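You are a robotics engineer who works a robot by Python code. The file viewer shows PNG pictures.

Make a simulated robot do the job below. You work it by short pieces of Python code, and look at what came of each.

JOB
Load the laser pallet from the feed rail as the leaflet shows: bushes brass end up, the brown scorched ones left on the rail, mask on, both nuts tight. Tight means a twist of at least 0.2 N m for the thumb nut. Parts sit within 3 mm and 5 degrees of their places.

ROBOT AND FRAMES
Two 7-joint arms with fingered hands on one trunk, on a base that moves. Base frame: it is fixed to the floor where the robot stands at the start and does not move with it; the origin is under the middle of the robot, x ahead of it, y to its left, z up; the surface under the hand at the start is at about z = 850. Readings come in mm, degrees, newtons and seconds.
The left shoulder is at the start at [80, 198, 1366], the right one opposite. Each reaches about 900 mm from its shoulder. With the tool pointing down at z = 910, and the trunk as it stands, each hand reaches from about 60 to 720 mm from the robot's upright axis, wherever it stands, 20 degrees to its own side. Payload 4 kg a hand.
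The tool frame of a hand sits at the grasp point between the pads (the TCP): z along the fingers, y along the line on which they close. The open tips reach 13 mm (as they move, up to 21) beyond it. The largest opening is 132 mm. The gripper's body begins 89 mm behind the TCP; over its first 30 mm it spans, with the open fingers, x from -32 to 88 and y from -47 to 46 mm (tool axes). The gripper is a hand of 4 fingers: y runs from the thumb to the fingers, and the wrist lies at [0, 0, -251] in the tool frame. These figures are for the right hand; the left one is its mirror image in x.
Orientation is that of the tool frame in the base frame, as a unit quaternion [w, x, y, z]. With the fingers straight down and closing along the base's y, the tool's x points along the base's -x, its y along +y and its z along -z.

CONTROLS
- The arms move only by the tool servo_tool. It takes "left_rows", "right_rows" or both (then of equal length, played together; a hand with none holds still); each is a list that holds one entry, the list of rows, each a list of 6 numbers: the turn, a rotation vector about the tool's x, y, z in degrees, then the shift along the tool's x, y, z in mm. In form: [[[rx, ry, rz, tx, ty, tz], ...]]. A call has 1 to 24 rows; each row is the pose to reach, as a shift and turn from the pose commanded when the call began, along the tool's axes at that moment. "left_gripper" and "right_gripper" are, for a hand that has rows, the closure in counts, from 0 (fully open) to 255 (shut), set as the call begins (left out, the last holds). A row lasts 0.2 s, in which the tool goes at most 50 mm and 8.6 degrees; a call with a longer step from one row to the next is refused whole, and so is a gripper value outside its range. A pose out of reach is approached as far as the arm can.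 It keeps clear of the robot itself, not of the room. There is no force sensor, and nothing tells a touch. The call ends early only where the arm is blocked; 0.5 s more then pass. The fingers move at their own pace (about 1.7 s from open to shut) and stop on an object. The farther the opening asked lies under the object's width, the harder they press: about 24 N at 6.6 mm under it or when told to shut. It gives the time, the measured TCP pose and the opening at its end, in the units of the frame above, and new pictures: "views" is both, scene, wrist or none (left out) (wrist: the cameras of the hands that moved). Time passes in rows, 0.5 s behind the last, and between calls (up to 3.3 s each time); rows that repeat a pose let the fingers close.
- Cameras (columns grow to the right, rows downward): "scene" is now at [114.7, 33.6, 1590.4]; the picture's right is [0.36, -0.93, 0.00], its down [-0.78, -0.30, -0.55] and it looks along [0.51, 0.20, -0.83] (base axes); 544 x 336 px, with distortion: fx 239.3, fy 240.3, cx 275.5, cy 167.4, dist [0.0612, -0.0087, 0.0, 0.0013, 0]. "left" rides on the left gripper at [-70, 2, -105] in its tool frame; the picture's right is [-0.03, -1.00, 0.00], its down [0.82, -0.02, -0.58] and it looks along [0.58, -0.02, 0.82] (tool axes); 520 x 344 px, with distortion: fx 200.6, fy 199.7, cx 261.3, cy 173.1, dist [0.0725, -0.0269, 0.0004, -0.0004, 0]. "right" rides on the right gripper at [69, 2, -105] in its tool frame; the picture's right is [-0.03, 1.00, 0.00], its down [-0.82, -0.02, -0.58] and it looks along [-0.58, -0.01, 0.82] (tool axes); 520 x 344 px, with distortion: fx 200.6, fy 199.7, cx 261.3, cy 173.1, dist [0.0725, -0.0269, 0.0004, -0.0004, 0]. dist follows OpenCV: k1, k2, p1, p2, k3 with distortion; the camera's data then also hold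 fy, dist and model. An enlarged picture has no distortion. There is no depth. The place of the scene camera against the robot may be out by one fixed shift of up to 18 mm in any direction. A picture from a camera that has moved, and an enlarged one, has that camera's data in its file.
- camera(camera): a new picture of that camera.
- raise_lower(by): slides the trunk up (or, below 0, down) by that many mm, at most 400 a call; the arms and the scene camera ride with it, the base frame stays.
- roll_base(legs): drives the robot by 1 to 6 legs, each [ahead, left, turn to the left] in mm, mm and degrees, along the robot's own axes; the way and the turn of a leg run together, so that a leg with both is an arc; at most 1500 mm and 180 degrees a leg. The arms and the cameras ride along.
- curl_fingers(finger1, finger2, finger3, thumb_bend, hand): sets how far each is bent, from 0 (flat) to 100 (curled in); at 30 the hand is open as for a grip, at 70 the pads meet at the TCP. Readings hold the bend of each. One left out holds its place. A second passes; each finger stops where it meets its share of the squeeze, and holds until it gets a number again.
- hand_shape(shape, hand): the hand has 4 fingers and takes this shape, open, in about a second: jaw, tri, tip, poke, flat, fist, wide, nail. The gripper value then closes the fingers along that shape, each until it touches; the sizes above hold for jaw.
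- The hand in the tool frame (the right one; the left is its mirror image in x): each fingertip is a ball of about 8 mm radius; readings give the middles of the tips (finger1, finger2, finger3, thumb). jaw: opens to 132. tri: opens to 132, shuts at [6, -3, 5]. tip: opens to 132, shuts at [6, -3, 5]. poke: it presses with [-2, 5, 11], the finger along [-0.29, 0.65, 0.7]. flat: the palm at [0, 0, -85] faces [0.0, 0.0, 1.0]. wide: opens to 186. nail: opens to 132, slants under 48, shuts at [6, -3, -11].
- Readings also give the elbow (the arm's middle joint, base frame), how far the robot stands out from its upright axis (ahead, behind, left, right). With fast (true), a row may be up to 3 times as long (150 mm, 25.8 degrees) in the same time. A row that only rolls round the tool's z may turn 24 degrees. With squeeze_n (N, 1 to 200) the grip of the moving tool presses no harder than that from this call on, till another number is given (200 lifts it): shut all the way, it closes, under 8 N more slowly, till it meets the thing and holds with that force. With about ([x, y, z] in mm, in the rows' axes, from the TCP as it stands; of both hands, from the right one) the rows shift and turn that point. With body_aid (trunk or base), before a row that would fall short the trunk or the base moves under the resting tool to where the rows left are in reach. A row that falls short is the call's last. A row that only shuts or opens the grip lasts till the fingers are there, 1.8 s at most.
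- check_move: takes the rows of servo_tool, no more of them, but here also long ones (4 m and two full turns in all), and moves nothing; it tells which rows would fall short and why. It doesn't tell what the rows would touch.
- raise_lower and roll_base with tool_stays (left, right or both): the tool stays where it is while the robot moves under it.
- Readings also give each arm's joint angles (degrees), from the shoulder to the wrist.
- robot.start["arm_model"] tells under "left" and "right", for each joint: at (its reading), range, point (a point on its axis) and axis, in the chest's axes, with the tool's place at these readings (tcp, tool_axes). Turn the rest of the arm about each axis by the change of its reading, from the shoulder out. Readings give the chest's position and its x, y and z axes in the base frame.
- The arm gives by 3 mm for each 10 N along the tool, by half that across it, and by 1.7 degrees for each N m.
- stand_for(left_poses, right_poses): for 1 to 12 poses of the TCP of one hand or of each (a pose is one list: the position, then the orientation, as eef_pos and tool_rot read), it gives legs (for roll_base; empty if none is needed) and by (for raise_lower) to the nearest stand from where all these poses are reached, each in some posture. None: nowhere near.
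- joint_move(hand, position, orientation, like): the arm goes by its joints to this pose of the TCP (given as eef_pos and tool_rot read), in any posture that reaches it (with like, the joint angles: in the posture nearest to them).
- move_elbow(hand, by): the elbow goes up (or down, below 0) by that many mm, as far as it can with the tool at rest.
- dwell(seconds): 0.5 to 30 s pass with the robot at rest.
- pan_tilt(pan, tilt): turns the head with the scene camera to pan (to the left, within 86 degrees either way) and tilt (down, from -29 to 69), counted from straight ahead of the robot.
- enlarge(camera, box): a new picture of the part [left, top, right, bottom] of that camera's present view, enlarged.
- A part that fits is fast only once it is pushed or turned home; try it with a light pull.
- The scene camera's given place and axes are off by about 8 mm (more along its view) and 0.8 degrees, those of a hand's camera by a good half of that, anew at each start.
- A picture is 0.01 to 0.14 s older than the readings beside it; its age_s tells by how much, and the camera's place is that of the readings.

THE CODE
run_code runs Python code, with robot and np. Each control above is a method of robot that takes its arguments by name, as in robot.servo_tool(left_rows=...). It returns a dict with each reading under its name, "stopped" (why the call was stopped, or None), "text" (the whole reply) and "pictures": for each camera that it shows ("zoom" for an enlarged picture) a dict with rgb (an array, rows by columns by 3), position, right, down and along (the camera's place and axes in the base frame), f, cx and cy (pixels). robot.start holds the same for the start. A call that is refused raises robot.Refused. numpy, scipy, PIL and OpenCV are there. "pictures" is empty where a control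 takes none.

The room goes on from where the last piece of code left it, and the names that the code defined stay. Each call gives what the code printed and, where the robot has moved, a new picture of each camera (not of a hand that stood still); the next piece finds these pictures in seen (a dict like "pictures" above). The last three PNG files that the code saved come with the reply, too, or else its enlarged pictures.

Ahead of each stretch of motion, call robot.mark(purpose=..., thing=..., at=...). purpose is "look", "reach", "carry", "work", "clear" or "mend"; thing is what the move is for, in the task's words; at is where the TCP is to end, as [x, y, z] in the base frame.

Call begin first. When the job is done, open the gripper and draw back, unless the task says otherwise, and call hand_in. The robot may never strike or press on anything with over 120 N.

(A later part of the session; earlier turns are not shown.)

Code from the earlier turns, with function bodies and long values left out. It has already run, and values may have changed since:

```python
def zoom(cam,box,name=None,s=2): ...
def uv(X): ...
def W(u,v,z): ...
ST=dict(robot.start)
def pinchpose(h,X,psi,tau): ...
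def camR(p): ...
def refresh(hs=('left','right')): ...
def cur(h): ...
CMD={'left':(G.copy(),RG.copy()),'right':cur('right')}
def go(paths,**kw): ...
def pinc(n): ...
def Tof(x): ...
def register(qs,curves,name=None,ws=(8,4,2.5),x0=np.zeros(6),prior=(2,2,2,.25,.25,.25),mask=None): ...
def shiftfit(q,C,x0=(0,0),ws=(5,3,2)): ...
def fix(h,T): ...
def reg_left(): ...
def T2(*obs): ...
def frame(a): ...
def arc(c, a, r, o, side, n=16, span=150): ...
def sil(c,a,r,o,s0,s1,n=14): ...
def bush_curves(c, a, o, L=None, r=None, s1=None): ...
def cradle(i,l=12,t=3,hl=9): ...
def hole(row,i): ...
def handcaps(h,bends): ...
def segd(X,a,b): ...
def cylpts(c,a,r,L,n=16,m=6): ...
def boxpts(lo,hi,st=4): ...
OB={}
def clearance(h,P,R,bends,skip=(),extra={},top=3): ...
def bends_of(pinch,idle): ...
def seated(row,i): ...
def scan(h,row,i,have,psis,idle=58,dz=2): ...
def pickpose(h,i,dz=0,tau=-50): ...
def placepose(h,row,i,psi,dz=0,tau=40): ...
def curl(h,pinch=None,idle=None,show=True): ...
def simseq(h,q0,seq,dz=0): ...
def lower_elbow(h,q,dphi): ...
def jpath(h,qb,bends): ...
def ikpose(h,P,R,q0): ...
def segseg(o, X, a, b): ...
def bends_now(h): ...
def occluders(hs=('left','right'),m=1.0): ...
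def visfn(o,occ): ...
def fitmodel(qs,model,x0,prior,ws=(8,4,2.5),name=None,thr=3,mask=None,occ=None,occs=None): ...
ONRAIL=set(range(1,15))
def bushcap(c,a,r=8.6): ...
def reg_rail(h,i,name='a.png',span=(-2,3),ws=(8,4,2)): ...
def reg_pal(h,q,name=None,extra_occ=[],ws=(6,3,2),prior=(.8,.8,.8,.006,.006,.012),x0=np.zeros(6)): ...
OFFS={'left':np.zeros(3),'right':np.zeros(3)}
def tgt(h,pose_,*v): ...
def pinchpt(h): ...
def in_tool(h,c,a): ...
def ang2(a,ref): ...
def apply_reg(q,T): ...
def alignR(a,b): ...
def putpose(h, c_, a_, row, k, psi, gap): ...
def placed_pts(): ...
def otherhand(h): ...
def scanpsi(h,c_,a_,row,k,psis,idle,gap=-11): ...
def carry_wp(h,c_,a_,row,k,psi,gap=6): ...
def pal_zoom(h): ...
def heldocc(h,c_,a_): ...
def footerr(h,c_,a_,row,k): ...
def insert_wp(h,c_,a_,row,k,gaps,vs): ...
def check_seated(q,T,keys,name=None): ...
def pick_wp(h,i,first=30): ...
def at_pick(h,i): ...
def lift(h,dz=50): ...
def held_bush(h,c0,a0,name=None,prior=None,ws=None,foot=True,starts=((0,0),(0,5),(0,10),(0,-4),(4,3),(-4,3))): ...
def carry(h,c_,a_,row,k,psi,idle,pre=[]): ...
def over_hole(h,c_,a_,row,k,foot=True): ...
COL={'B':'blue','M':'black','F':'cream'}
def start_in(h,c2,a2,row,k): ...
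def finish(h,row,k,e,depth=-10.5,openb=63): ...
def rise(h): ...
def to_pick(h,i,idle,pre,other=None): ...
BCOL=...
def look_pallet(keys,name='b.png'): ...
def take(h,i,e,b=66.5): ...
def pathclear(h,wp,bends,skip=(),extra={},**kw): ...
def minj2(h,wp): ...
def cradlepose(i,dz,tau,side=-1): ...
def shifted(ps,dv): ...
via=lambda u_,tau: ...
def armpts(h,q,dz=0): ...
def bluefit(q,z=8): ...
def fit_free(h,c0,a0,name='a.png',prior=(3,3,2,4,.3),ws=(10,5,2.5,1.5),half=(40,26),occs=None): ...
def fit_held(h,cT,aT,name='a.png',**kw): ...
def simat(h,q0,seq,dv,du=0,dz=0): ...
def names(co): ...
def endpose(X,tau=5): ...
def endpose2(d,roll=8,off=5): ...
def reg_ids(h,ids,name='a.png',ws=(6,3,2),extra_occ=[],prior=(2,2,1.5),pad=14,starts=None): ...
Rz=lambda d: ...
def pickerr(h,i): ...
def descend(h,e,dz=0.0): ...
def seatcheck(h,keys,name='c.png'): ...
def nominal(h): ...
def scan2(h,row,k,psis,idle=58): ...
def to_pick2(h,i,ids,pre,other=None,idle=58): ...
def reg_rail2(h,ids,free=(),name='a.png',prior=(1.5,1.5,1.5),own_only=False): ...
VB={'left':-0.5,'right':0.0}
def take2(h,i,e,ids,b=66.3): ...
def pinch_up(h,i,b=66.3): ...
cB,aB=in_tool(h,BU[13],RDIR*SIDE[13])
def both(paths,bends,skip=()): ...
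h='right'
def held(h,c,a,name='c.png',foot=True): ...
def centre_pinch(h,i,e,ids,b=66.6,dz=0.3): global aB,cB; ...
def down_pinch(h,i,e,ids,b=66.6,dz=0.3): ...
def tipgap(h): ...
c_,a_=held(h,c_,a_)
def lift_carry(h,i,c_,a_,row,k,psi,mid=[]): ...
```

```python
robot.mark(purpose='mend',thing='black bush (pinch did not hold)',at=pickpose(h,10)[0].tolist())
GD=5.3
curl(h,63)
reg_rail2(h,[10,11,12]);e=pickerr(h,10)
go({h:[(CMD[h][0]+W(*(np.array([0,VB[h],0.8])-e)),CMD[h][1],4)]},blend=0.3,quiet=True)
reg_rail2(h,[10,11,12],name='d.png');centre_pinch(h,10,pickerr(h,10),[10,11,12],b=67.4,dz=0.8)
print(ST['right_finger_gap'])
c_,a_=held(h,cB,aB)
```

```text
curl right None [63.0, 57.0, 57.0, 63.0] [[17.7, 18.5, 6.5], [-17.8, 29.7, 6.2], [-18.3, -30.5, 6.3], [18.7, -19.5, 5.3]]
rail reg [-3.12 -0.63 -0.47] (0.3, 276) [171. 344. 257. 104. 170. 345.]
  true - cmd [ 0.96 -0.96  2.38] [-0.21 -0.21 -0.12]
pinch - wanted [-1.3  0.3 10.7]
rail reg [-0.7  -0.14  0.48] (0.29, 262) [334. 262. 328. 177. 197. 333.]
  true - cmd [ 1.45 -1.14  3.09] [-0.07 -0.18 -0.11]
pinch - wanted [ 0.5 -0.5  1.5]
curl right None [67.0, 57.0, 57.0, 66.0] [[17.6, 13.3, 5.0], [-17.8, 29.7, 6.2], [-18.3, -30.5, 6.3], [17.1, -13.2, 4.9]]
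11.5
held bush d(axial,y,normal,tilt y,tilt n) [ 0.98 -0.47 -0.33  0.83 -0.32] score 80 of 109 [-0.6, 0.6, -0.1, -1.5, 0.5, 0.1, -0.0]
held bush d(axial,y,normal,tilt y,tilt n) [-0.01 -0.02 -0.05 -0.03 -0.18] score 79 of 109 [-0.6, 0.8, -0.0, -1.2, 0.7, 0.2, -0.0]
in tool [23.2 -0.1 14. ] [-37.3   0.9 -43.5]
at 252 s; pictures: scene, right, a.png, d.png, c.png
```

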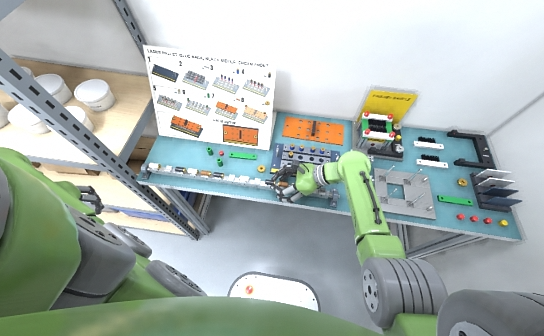

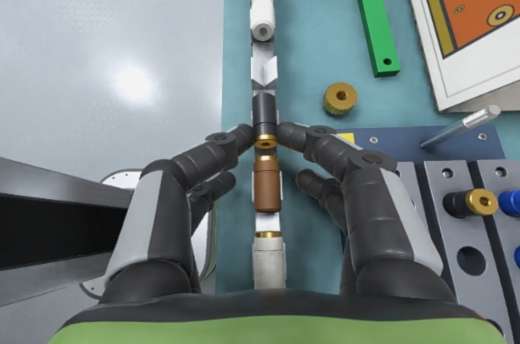

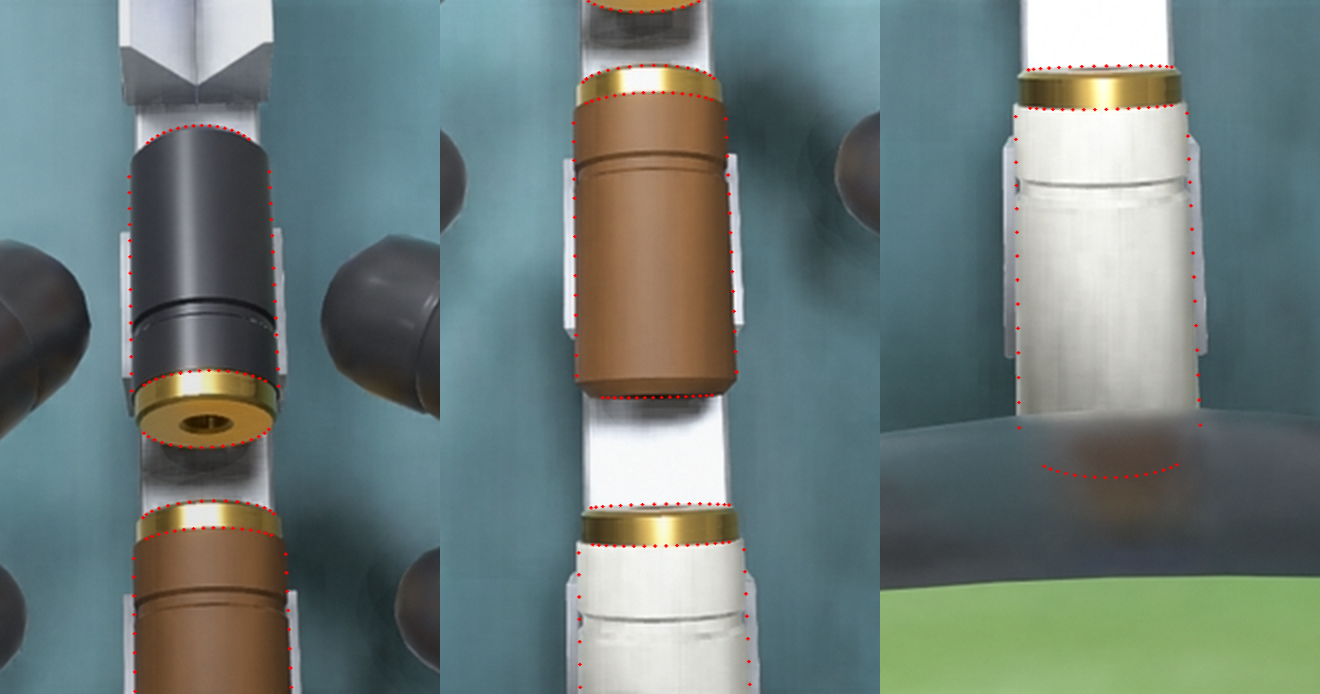

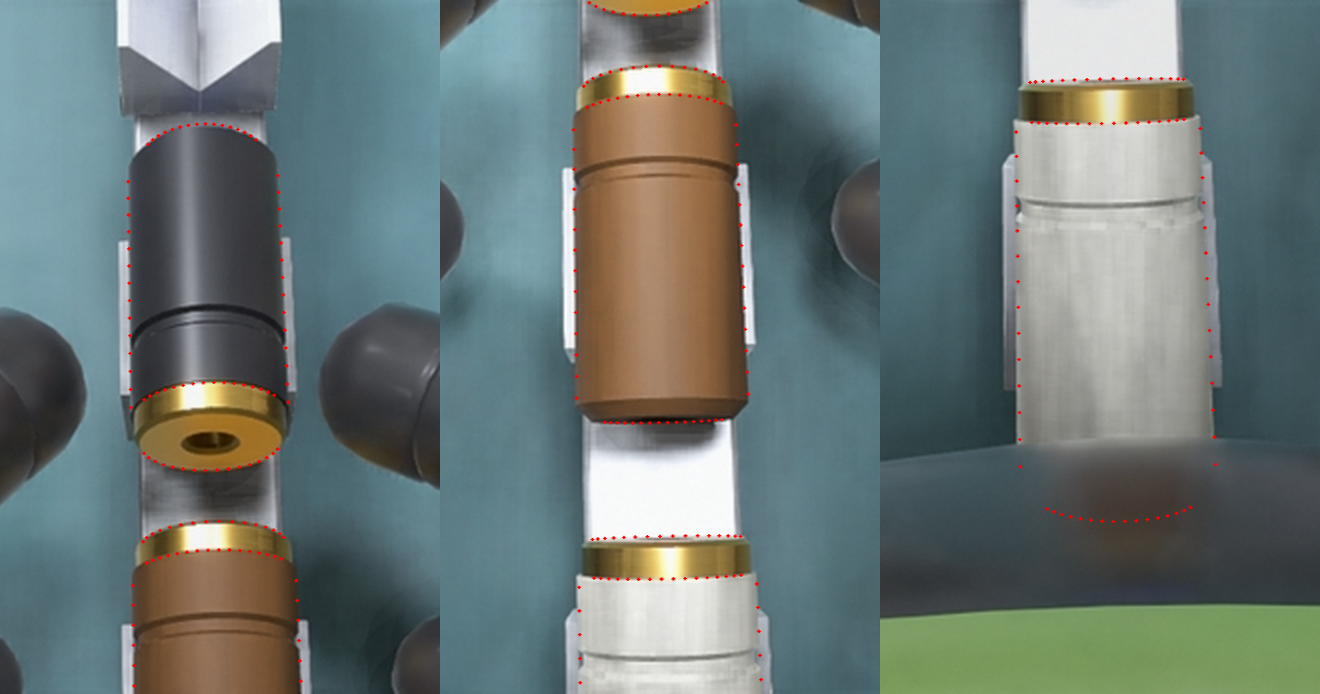

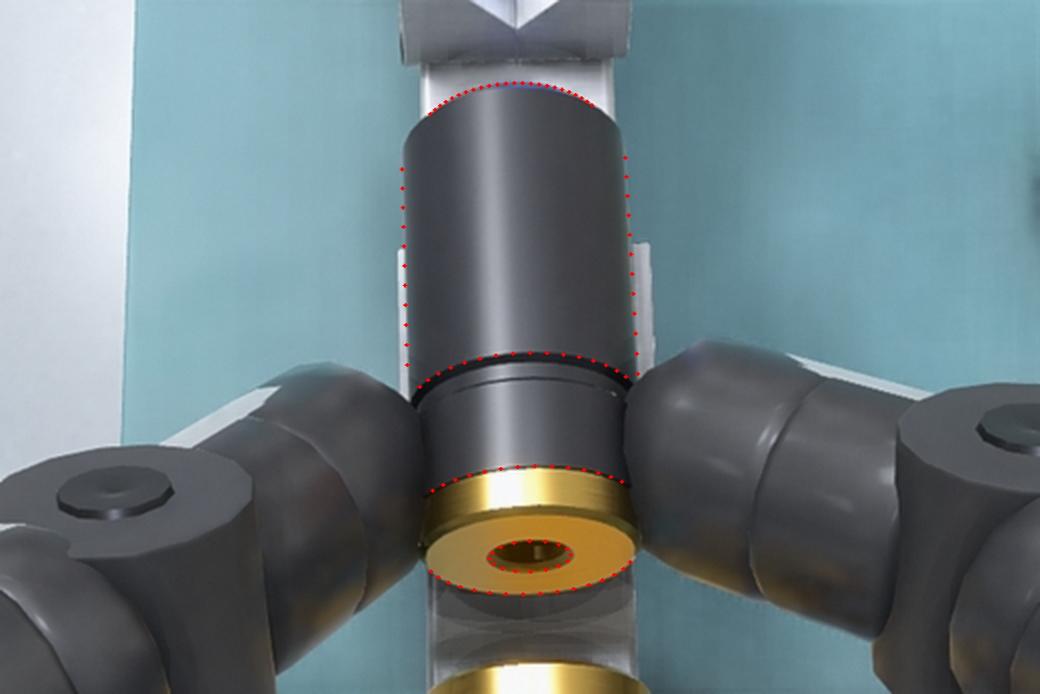

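```python
tipgap(h);c_,a_=held(h,c_,a_)
```

```text
tip gap 10.0
held bush d(axial,y,normal,tilt y,tilt n) [-0.01 -0.   -0.03 -0.04 -0.03] score 79 of 109 [-0.5, 0.7, -0.0, -1.1, 0.7, 0.3, -0.0]
held bush d(axial,y,normal,tilt y,tilt n) [-0.01 -0.   -0.02  0.03 -0.01] score 79 of 109 [-0.5, 0.7, -0.0, -1.1, 0.7, 0.3, 0.0]
in tool [23.2 -0.1 14. ] [-37.4   0.9 -43.4]
at 252 s; pictures: scene, c.png
```

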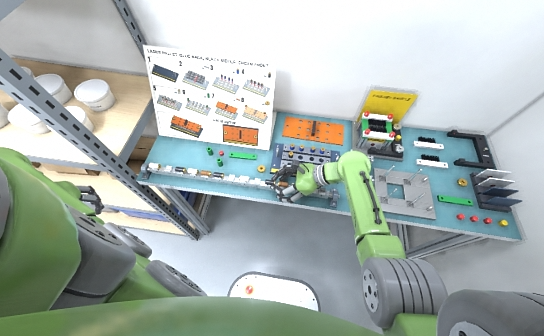

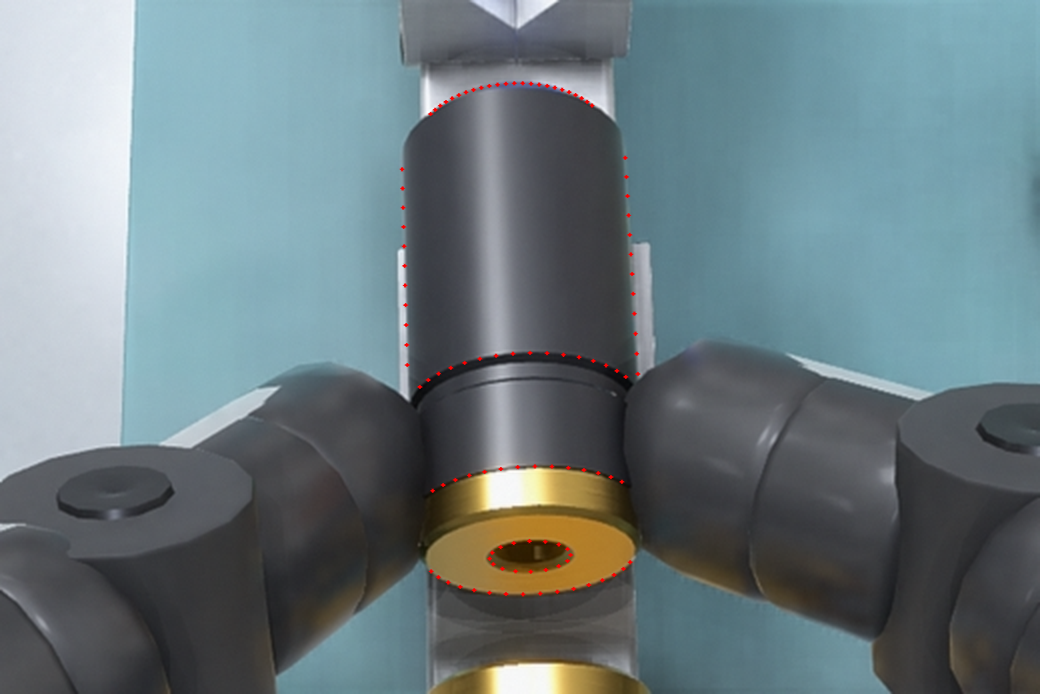

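```python
c2,a2=lift_carry(h,10,c_,a_,'M',4,170)
```

```text
t=253.1 stopped=None
 right uv=[-122.6  481.   901.7] gap=11.3 q=[-7, -34, 89, 21, 78, -90, 20]
   err right [ 0.1  -1.04  3.59] [-0.13 -0.32 -0.14] rows 3
held bush d(axial,y,normal,tilt y,tilt n) [-0.11  0.15  0.32  0.21 -0.11] score 70 of 103 [-1.6, 0.1, 0.2, -0.6, 0.5, 0.6, 0.3]
held bush d(axial,y,normal,tilt y,tilt n) [-0.03 -0.06  0.01 -0.71  0.11] score 70 of 110 [-0.9, 1.3, 0.1, -0.9, 0.7, 0.3, 0.2]
in tool [23.5  0.  13.9] [-37.4   0.4 -43.4]
moved in hand [ 0.3  0.2 -0.1]
[(8.9, 'stR', 'DIP'), (9.0, 'strips', 'distal'), (15.0, 'B3', 'distal')]
minj2 -38.24546987966337
right rows 24 ik err 0.1 qend [-21 -36  76  52  -4 -68 -34] min [ -22  -38   76   21   -4 -101  -34] max [ -7 -32  95  55  79 -68  25]
((9.9, 'b12', 'distal'), 5)
t=258.2 stopped=None
 right uv=[ 12.9 612.1 926.6] gap=11.1 q=[-22, -37, 77, 53, -5, -68, -33]
   err right [-2.02 -2.6   2.17] [ 0.05  0.05 -0.07] rows 24
held bush d(axial,y,normal,tilt y,tilt n) [-0.09 -0.03  0.14  0.11 -0.4 ] score 80 of 105 [-0.3, 0.4, 0.1, -0.6, 0.8, 0.4, 0.0]
pallet reg [ 0.24  0.13 -1.62  0.   -0.    0.  ] (0.48, 45)
  true - cmd [-2.26 -2.73  3.79] [ 0.05  0.05 -0.07]
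  foot - hole [-2.28 -3.03  9.7 ] tilt [0.01 0.36]
at 258 s; pictures: scene, right, c.png, a.png, b.png
```

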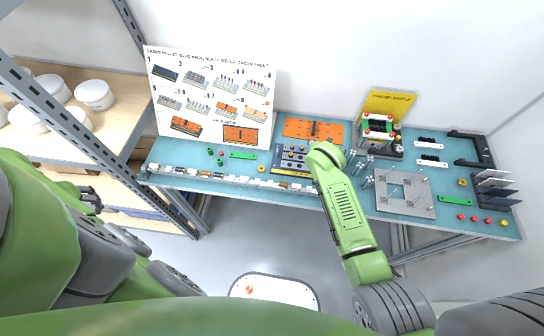

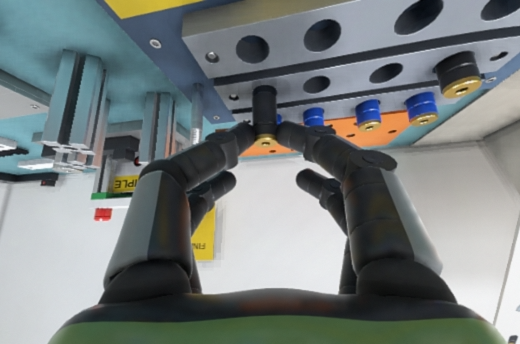

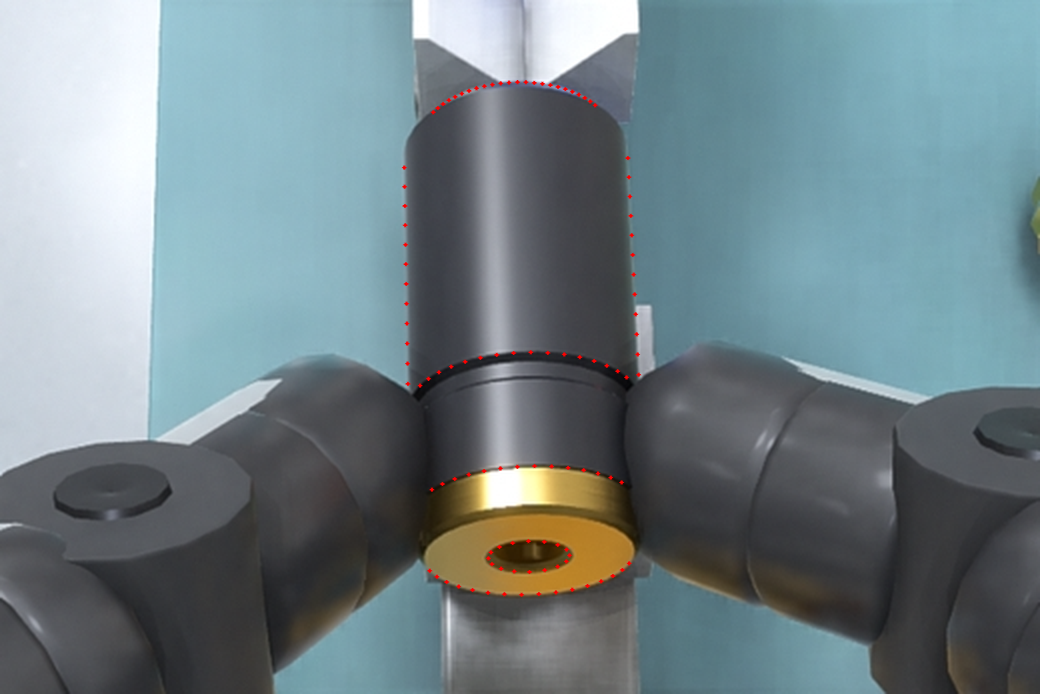

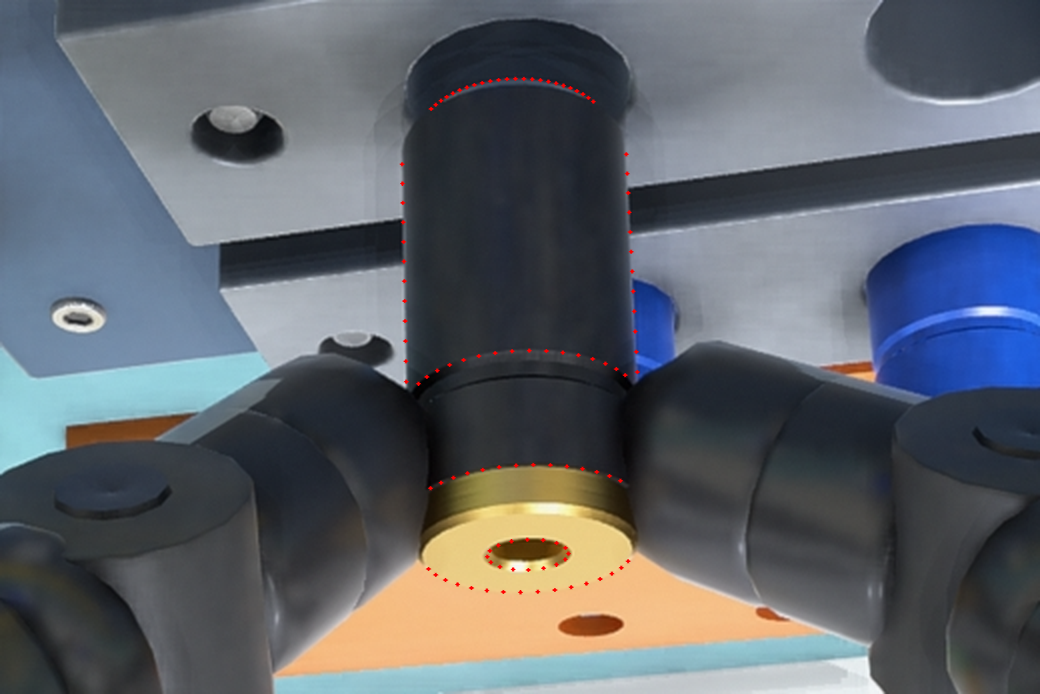

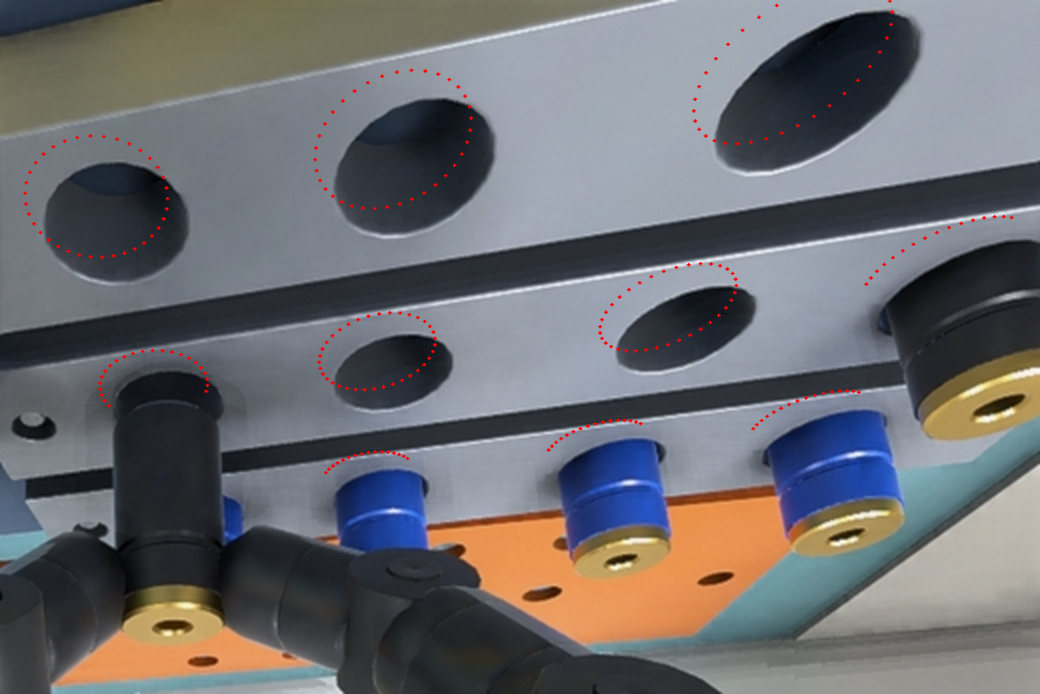

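```python
_reg_pal0=reg_pal
def reg_pal(h,q,name=None,extra_occ=[],ws=(6,3,2),prior=(1.2,1.2,1.2,.006,.006,.012),x0=None):
    import io,contextlib
    refresh([h]);d0=uv(cur(h)[0]-CMD[h][0]);best=None;al=[]
    for s,w in [(np.zeros(3),(6,3,2)),(d0,(6,3,2)),(d0/2,(14,8,4,2)),(d0-uv(OFFS[h]),(10,5,2)),(d0,(18,9,4,2))]:
        with contextlib.redirect_stdout(io.StringIO()):
            _reg_pal0(h,q,None,extra_occ,w,prior,np.r_[s,0,0,0]);x=fitmodel.x
        sc=fitmodel.q[1]/(0.5+fitmodel.q[0]);al.append(round(sc))
        if best is None or sc>best[0]: best=(sc,x)
    reg_pal.score=best[0];print('scores',al)
    return _reg_pal0(h,q,name,extra_occ,(3,2),prior,best[1])
_fitmodel0=fitmodel
def fitmodel(*a,**k):
    x=_fitmodel0(*a,**k);fitmodel.x=x;return x
q=pal_zoom(h);Tp=reg_pal(h,q,'b.png',heldocc(h,c2,a2));fix(h,Tp);footerr(h,c2,a2,'M',4);
```

```text
scores [49, 364, 372, 369, 364]
pallet reg [-1.85  0.88  1.75  0.   -0.    0.  ] (0.21, 265)
  true - cmd [-0.17 -3.48  0.42] [ 0.05  0.05 -0.08]
  foot - hole [-0.19 -3.77  6.33] tilt [0.01 0.36]
at 258 s; pictures: b.png
```

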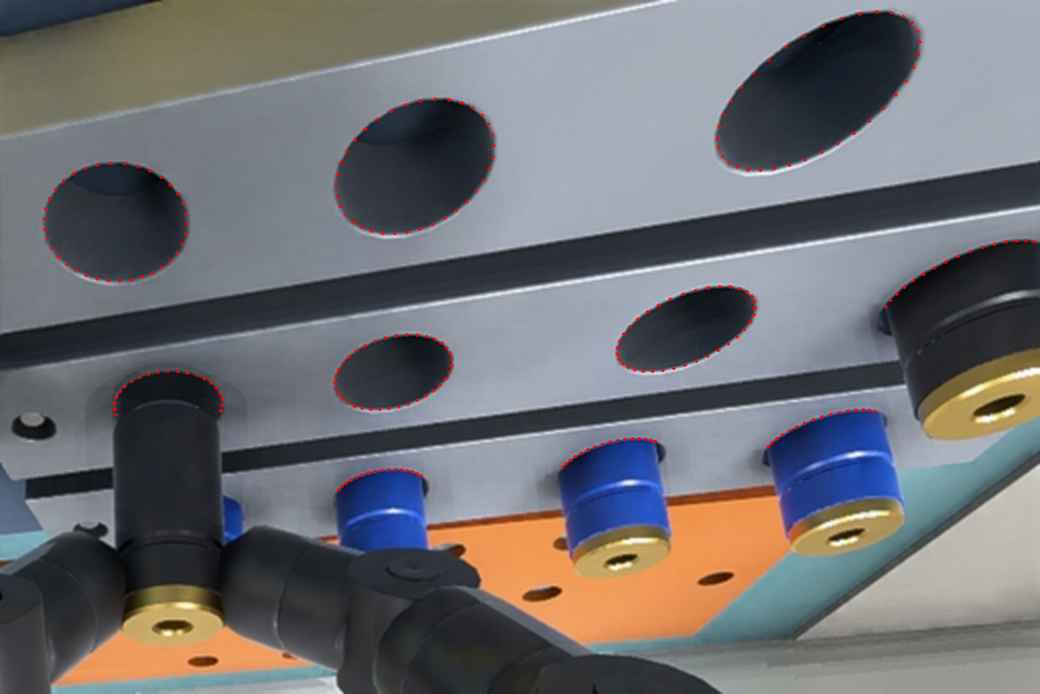

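```python
ok,e=start_in(h,c2,a2,'M',4)
if ok: finish(h,'M',4,e,depth=-10.5)
```

```text
held bush d(axial,y,normal,tilt y,tilt n) [ 0.01 -0.03  0.02  0.02  0.04] score 61 of 86 [-0.5, 0.6, 0.0, -0.7, 0.7, 0.2]
scores [351, 358, 358, 358, 358]
pallet reg [-1.31  1.52  0.75  0.    0.   -0.  ] (0.22, 243)
  true - cmd [-0.12 -2.4   0.19] [ 0.12  0.1  -0.09]
  foot - hole [ 0.04  1.12 -5.23] tilt [ 0.03 -0.11]
in the hole
curl right None [63.0, 57.0, 57.0, 62.0] [[17.5, 20.1, 4.9], [-17.8, 29.7, 6.2], [-18.3, -30.5, 6.3], [18.2, -19.1, 5.1]]
at 262 s; pictures: scene, right, a.png
```

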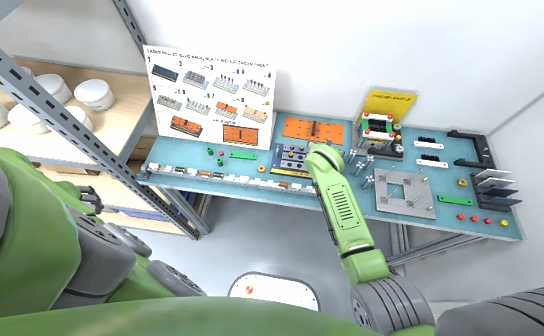

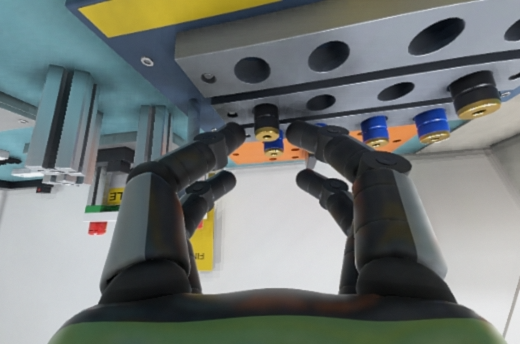

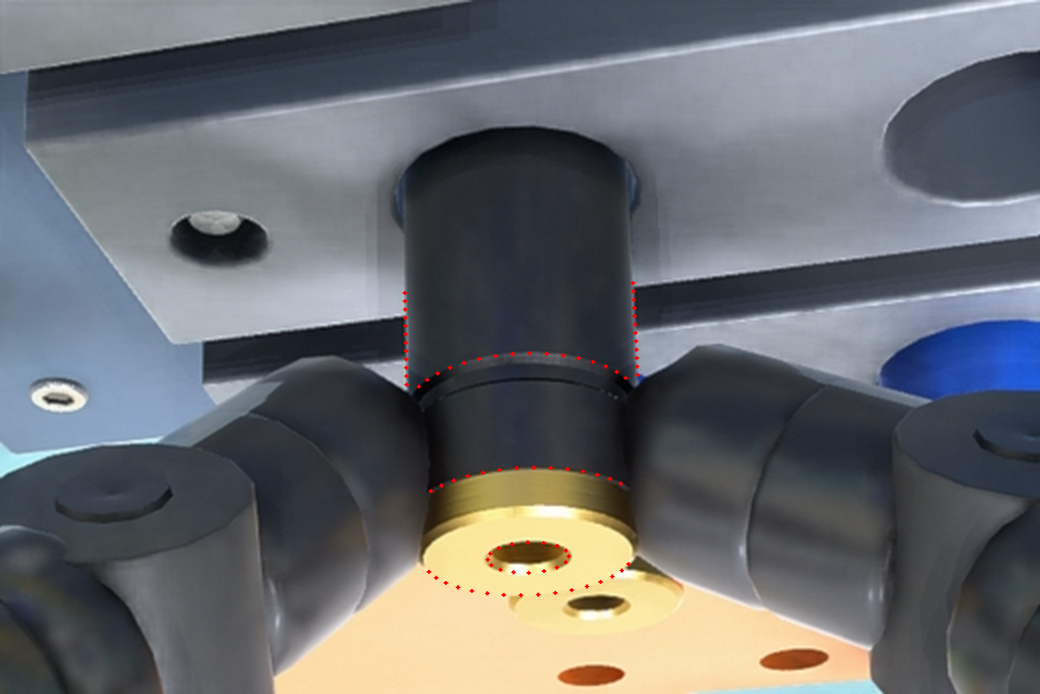

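```python
seatcheck('right',[('M',4)],name=None)
CMD['right']=(CMD['right'][0]+W(0.5,-1.8,1.0),CMD['right'][1])
e=to_pick2('right',6,[5,6,8],rise('right')+[pinchpose('right',W(-110,590,975),140,5)])
```

```text
scores [359, 352, 359, 354, 354]
pallet reg [-1.61  0.34  0.77  0.    0.   -0.11] (0.2, 253)
  top of ('M', 4) off by [-0.6  0.   0.1] (0.23, 44)
right rows 28 ik err 0.2 qend [-32 -16  77  16  69 -68  29] min [ -32  -39   74    8   -6 -115  -33] max [-21   9  85  55  69 -65  35]
((3.1, 'M4', 'distal'), 0) -38.59008464180663
Traceback (most recent call last):
  File "code166", line 3, in <module>
    e=to_pick2('right',6,[5,6,8],rise('right')+[pinchpose('right',W(-110,590,975),140,5)])
  File "code143", line 4, in to_pick2
    assert pc[0][0]>2 and m2>-38.5
           ^^^^^^^^^^^^^^^^^^^^^^^
AssertionError
at 262 s; pictures: 776_zoom.png
```

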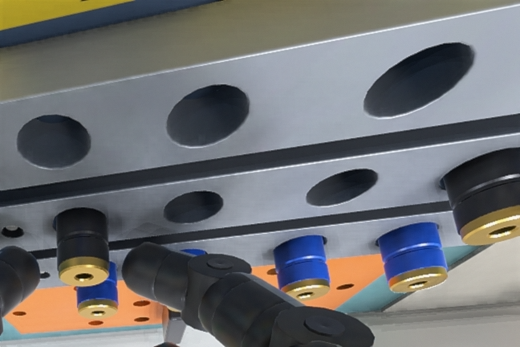

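```python
def to_pick2(h,i,ids,pre,other=None,idle=58):
    wp=pre+[tgt(h,pickpose(h,i,50)),tgt(h,pickpose(h,i,31),13),tgt(h,pickpose(h,i,14),8)]
    pc=pathclear(h,wp,bends_of(63,idle),extra={**placed_pts(),**({} if other else otherhand(h))});m2=minj2(h,wp);print(pc,m2)
    assert pc[0][0]>1.5 and m2>-39.3
    robot.mark(purpose='reach',thing=BCOL[i]+' bush',at=pickpose(h,i)[0].tolist())
    go({h:wp,**(other or {})})
    reg_rail2(h,ids);return pickerr(h,i)
e=to_pick2('right',6,[5,6,8],rise('right'))
```

```text
right rows 25 ik err 0.1 qend [-32 -16  73  22  69 -70  32] min [-32 -40  73  22  -6 -97 -33] max [-21 -16  89  55  69 -65  37]
((3.1, 'M4', 'distal'), 0) -39.48456829096632
Traceback (most recent call last):
  File "code167", line 8, in <module>
    e=to_pick2('right',6,[5,6,8],rise('right'))
  File "code167", line 4, in to_pick2
    assert pc[0][0]>1.5 and m2>-39.3
           ^^^^^^^^^^^^^^^^^^^^^^^^^
AssertionError
at 262 s; pictures: none, as the robot has not moved
```

```python
def rise(h): return [(CMD[h][0]+[0,0,16],CMD[h][1],8),(CMD[h][0]+[0,0,46],CMD[h][1],20)]
e=to_pick2('right',6,[5,6,8],rise('right')+[pinchpose('right',W(-140,565,965),132,-5)])
```

```text
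right rows 27 ik err 0.2 qend [-32 -16  77  16  69 -68  29] min [ -32  -38   74    6   -6 -115  -34] max [-21  10  84  54  69 -65  35]
((3.1, 'M4', 'distal'), 0) -37.5512332760281
t=268.2 stopped=None
 right uv=[-293.5  482.1  904.1] gap=24.7 q=[-32, -16, 73, 22, 68, -69, 32]
   err right [-2.08  1.83  0.49] [ 0.21 -0.27 -0.03] rows 27
rail reg [-2.42  0.8  -0.67] (0.25, 246) [168. 328. 317. 320. 171. 325.]
  true - cmd [0.34 1.04 1.16] [ 0.21 -0.27 -0.03]
pinch - wanted [ 0.3  1.  15.1]
at 268 s; pictures: scene, right, a.png
```

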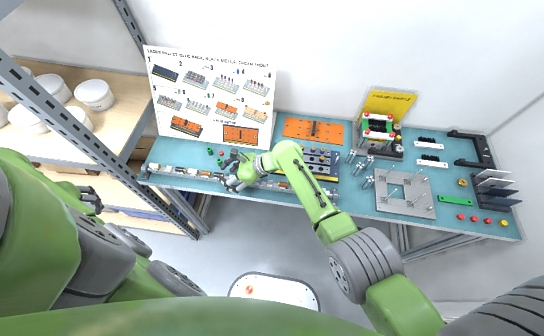

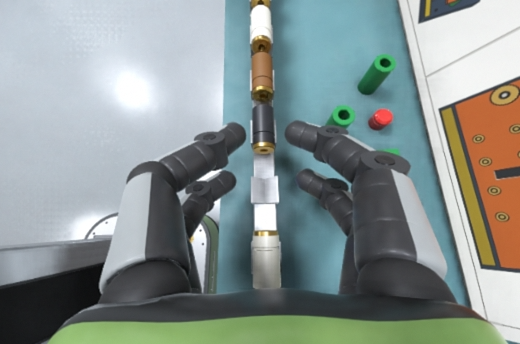

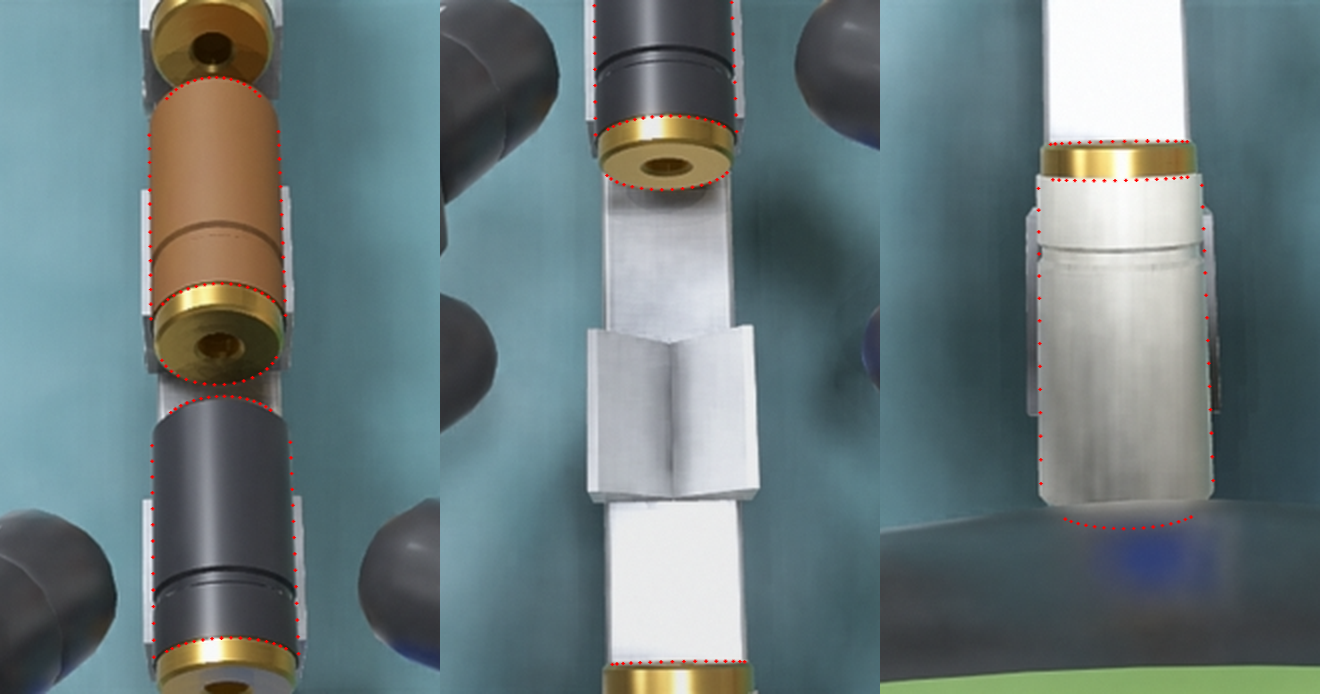

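```python
def down_pinch(h,i,e,ids,b=67.4,dz=1.1):
    descend(h,e-np.array([0,VB[h],0]),dz-0.4);reg_rail2(h,ids,name='d.png');centre_pinch(h,i,pickerr(h,i),ids,b,dz)
    print('gap',ST[h+'_finger_gap'])
    return held(h,cB,aB)
c_,a_=down_pinch(h,6,e,[5,6,8])
```

```text
rail reg [-2.19 -0.27  0.24] (0.26, 219) [183. 291. 101. 288. 157. 289.]
  true - cmd [0.69 0.27 1.16] [ 0.08 -0.26 -0.02]
pinch - wanted [ 0.4 -1.   0.7]
curl right None [66.0, 57.0, 57.0, 67.0] [[18.8, 13.7, 6.5], [-17.8, 29.7, 6.2], [-18.3, -30.5, 6.3], [19.0, -12.9, 4.7]]
gap 11.6
held bush d(axial,y,normal,tilt y,tilt n) [-0.56 -0.04 -0.14  0.47  0.56] score 79 of 111 [-0.2, 0.9, -0.2, -0.9, 0.7, 0.4, -0.1]
held bush d(axial,y,normal,tilt y,tilt n) [-0.05 -0.   -0.05  0.02  0.01] score 82 of 109 [-0.3, 0.7, -0.1, -0.7, 0.5, 0.3, -0.1]
in tool [24.8  0.9 14.5] [-36.6   0.5 -44.1]
at 271 s; pictures: scene, right, d.png, c.png
```

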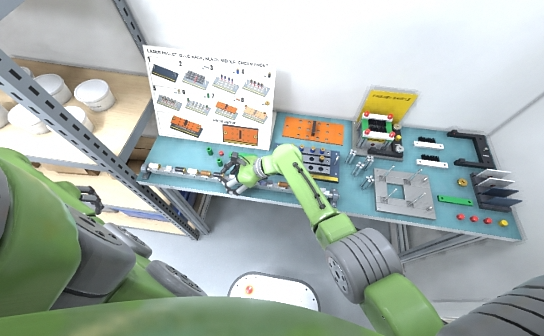

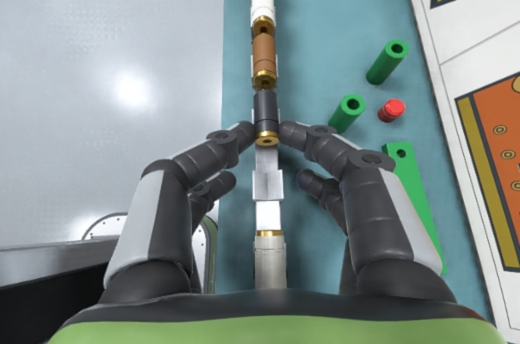

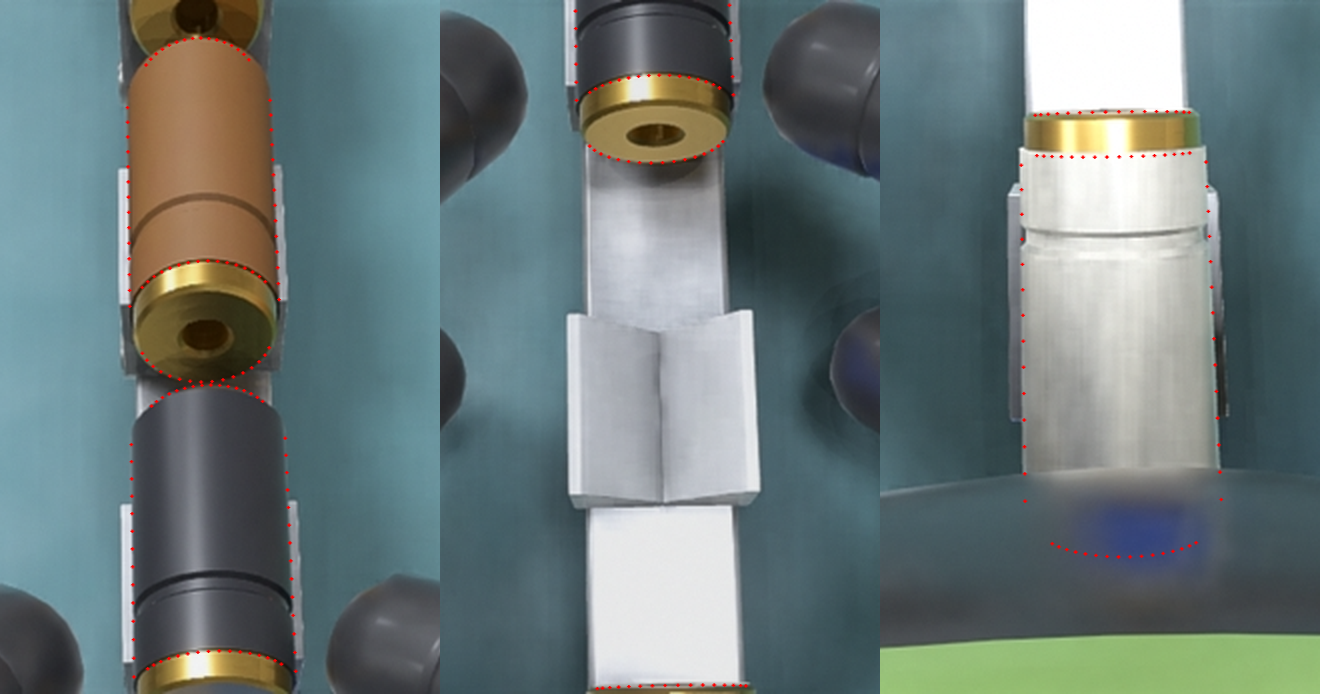

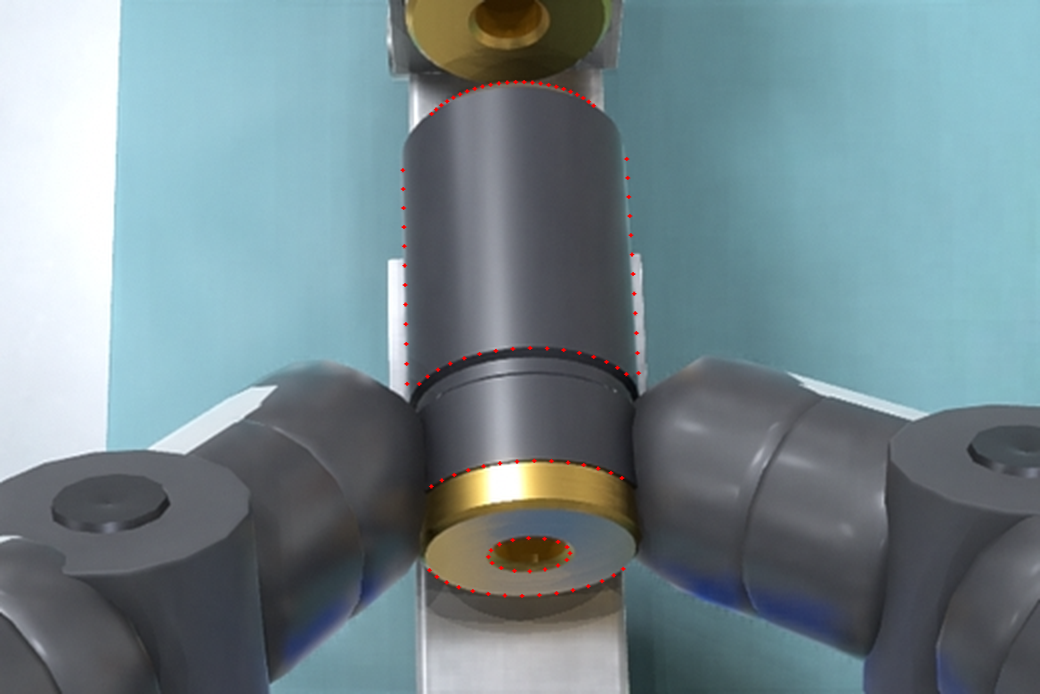

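```python
g=tipgap(h);c_,a_=held(h,c_,a_)
scanpsi(h,c_,a_,'M',3,[150,146,142,138],58,gap=-10)
```

```text
tip gap 10.9
held bush d(axial,y,normal,tilt y,tilt n) [-0.01 -0.01 -0.03 -0.11 -0.04] score 84 of 109 [-0.2, 0.8, -0.1, -0.6, 0.4, 0.3, -0.2]
held bush d(axial,y,normal,tilt y,tilt n) [-0.02  0.   -0.03  0.1  -0.01] score 83 of 109 [-0.3, 0.7, -0.1, -0.7, 0.5, 0.4, -0.1]
in tool [24.8  0.9 14.6] [-36.6   0.5 -44.1]
150 [(4.3, 'M4', 'distal'), (9.3, 'strips', 'distal'), (13.7, 'B2', 'DIP')]
146 [(5.6, 'M4', 'distal'), (9.2, 'strips', 'distal'), (11.8, 'B2', 'DIP')]
142 [(6.9, 'M4', 'distal'), (9.1, 'strips', 'distal'), (10.1, 'B2', 'DIP')]
138 [(8.3, 'M4', 'distal'), (8.6, 'B2', 'DIP'), (9.2, 'strips', 'distal')]
at 271 s; pictures: scene, c.png
```

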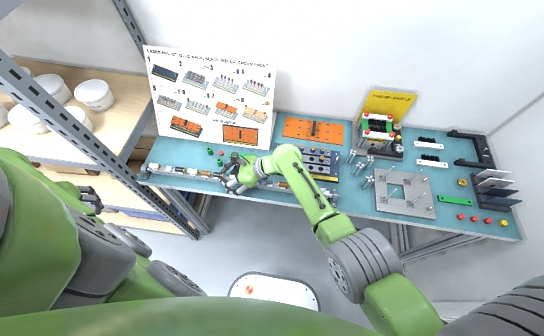

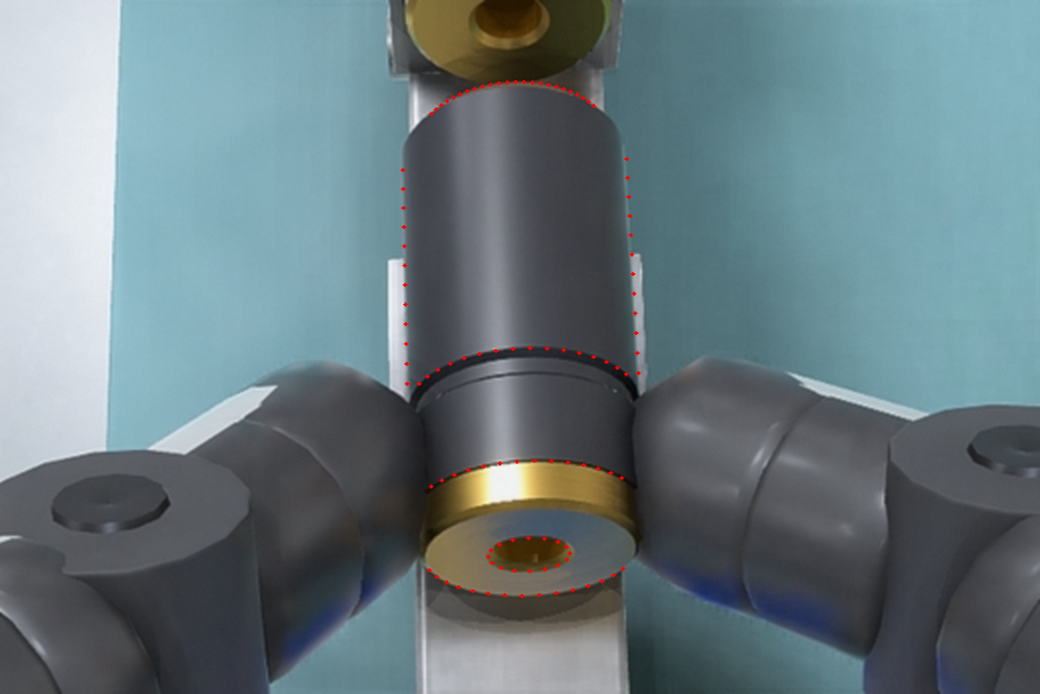

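```python
def carry2(h,i,c_,a_,row,k,psi,mid=[]):
    pre=lift(h,52)+mid;ONRAIL.discard(i);OB.pop('b%d'%i,None)
    m2=minj2(h,pre+carry_wp(h,c_,a_,row,k,psi));print('minj2',m2);assert m2>-39
    return carry(h,c_,a_,row,k,psi,58,pre=pre)
c2,a2=carry2(h,6,c_,a_,'M',3,139)
```

```text
minj2 -20.082386974049225
right rows 24 ik err 0.2 qend [-33 -15  75  27 -11 -93  17] min [ -33  -20   71   20  -11 -105   16] max [-30 -13  88  29  69 -68  40]
((9.4, 'rail', 'distal'), 2)
t=275.7 stopped=None
 right uv=[-16.2 613.8 926.3] gap=11.3 q=[-33, -14, 73, 29, -11, -94, 17]
   err right [-2.72  1.25  0.78] [-0.11 -0.13 -0.15] rows 24
held bush d(axial,y,normal,tilt y,tilt n) [ 0.43  0.27 -0.    4.66  0.09] score 34 of 68 [0.2, 0.3, 0.0, 0.5, -0.6, 0.0, -0.1]
scores [296, 294, 299, 296, 294]
pallet reg [-1.45  1.    0.55 -0.   -0.    0.  ] (0.19, 206)
  true - cmd [-1.27  0.24  0.23] [-0.11 -0.13 -0.15]
  foot - hole [ 0.25 -1.02  6.75] tilt [-3.68  3.1 ]
at 276 s; pictures: scene, right, a.png, b.png
```

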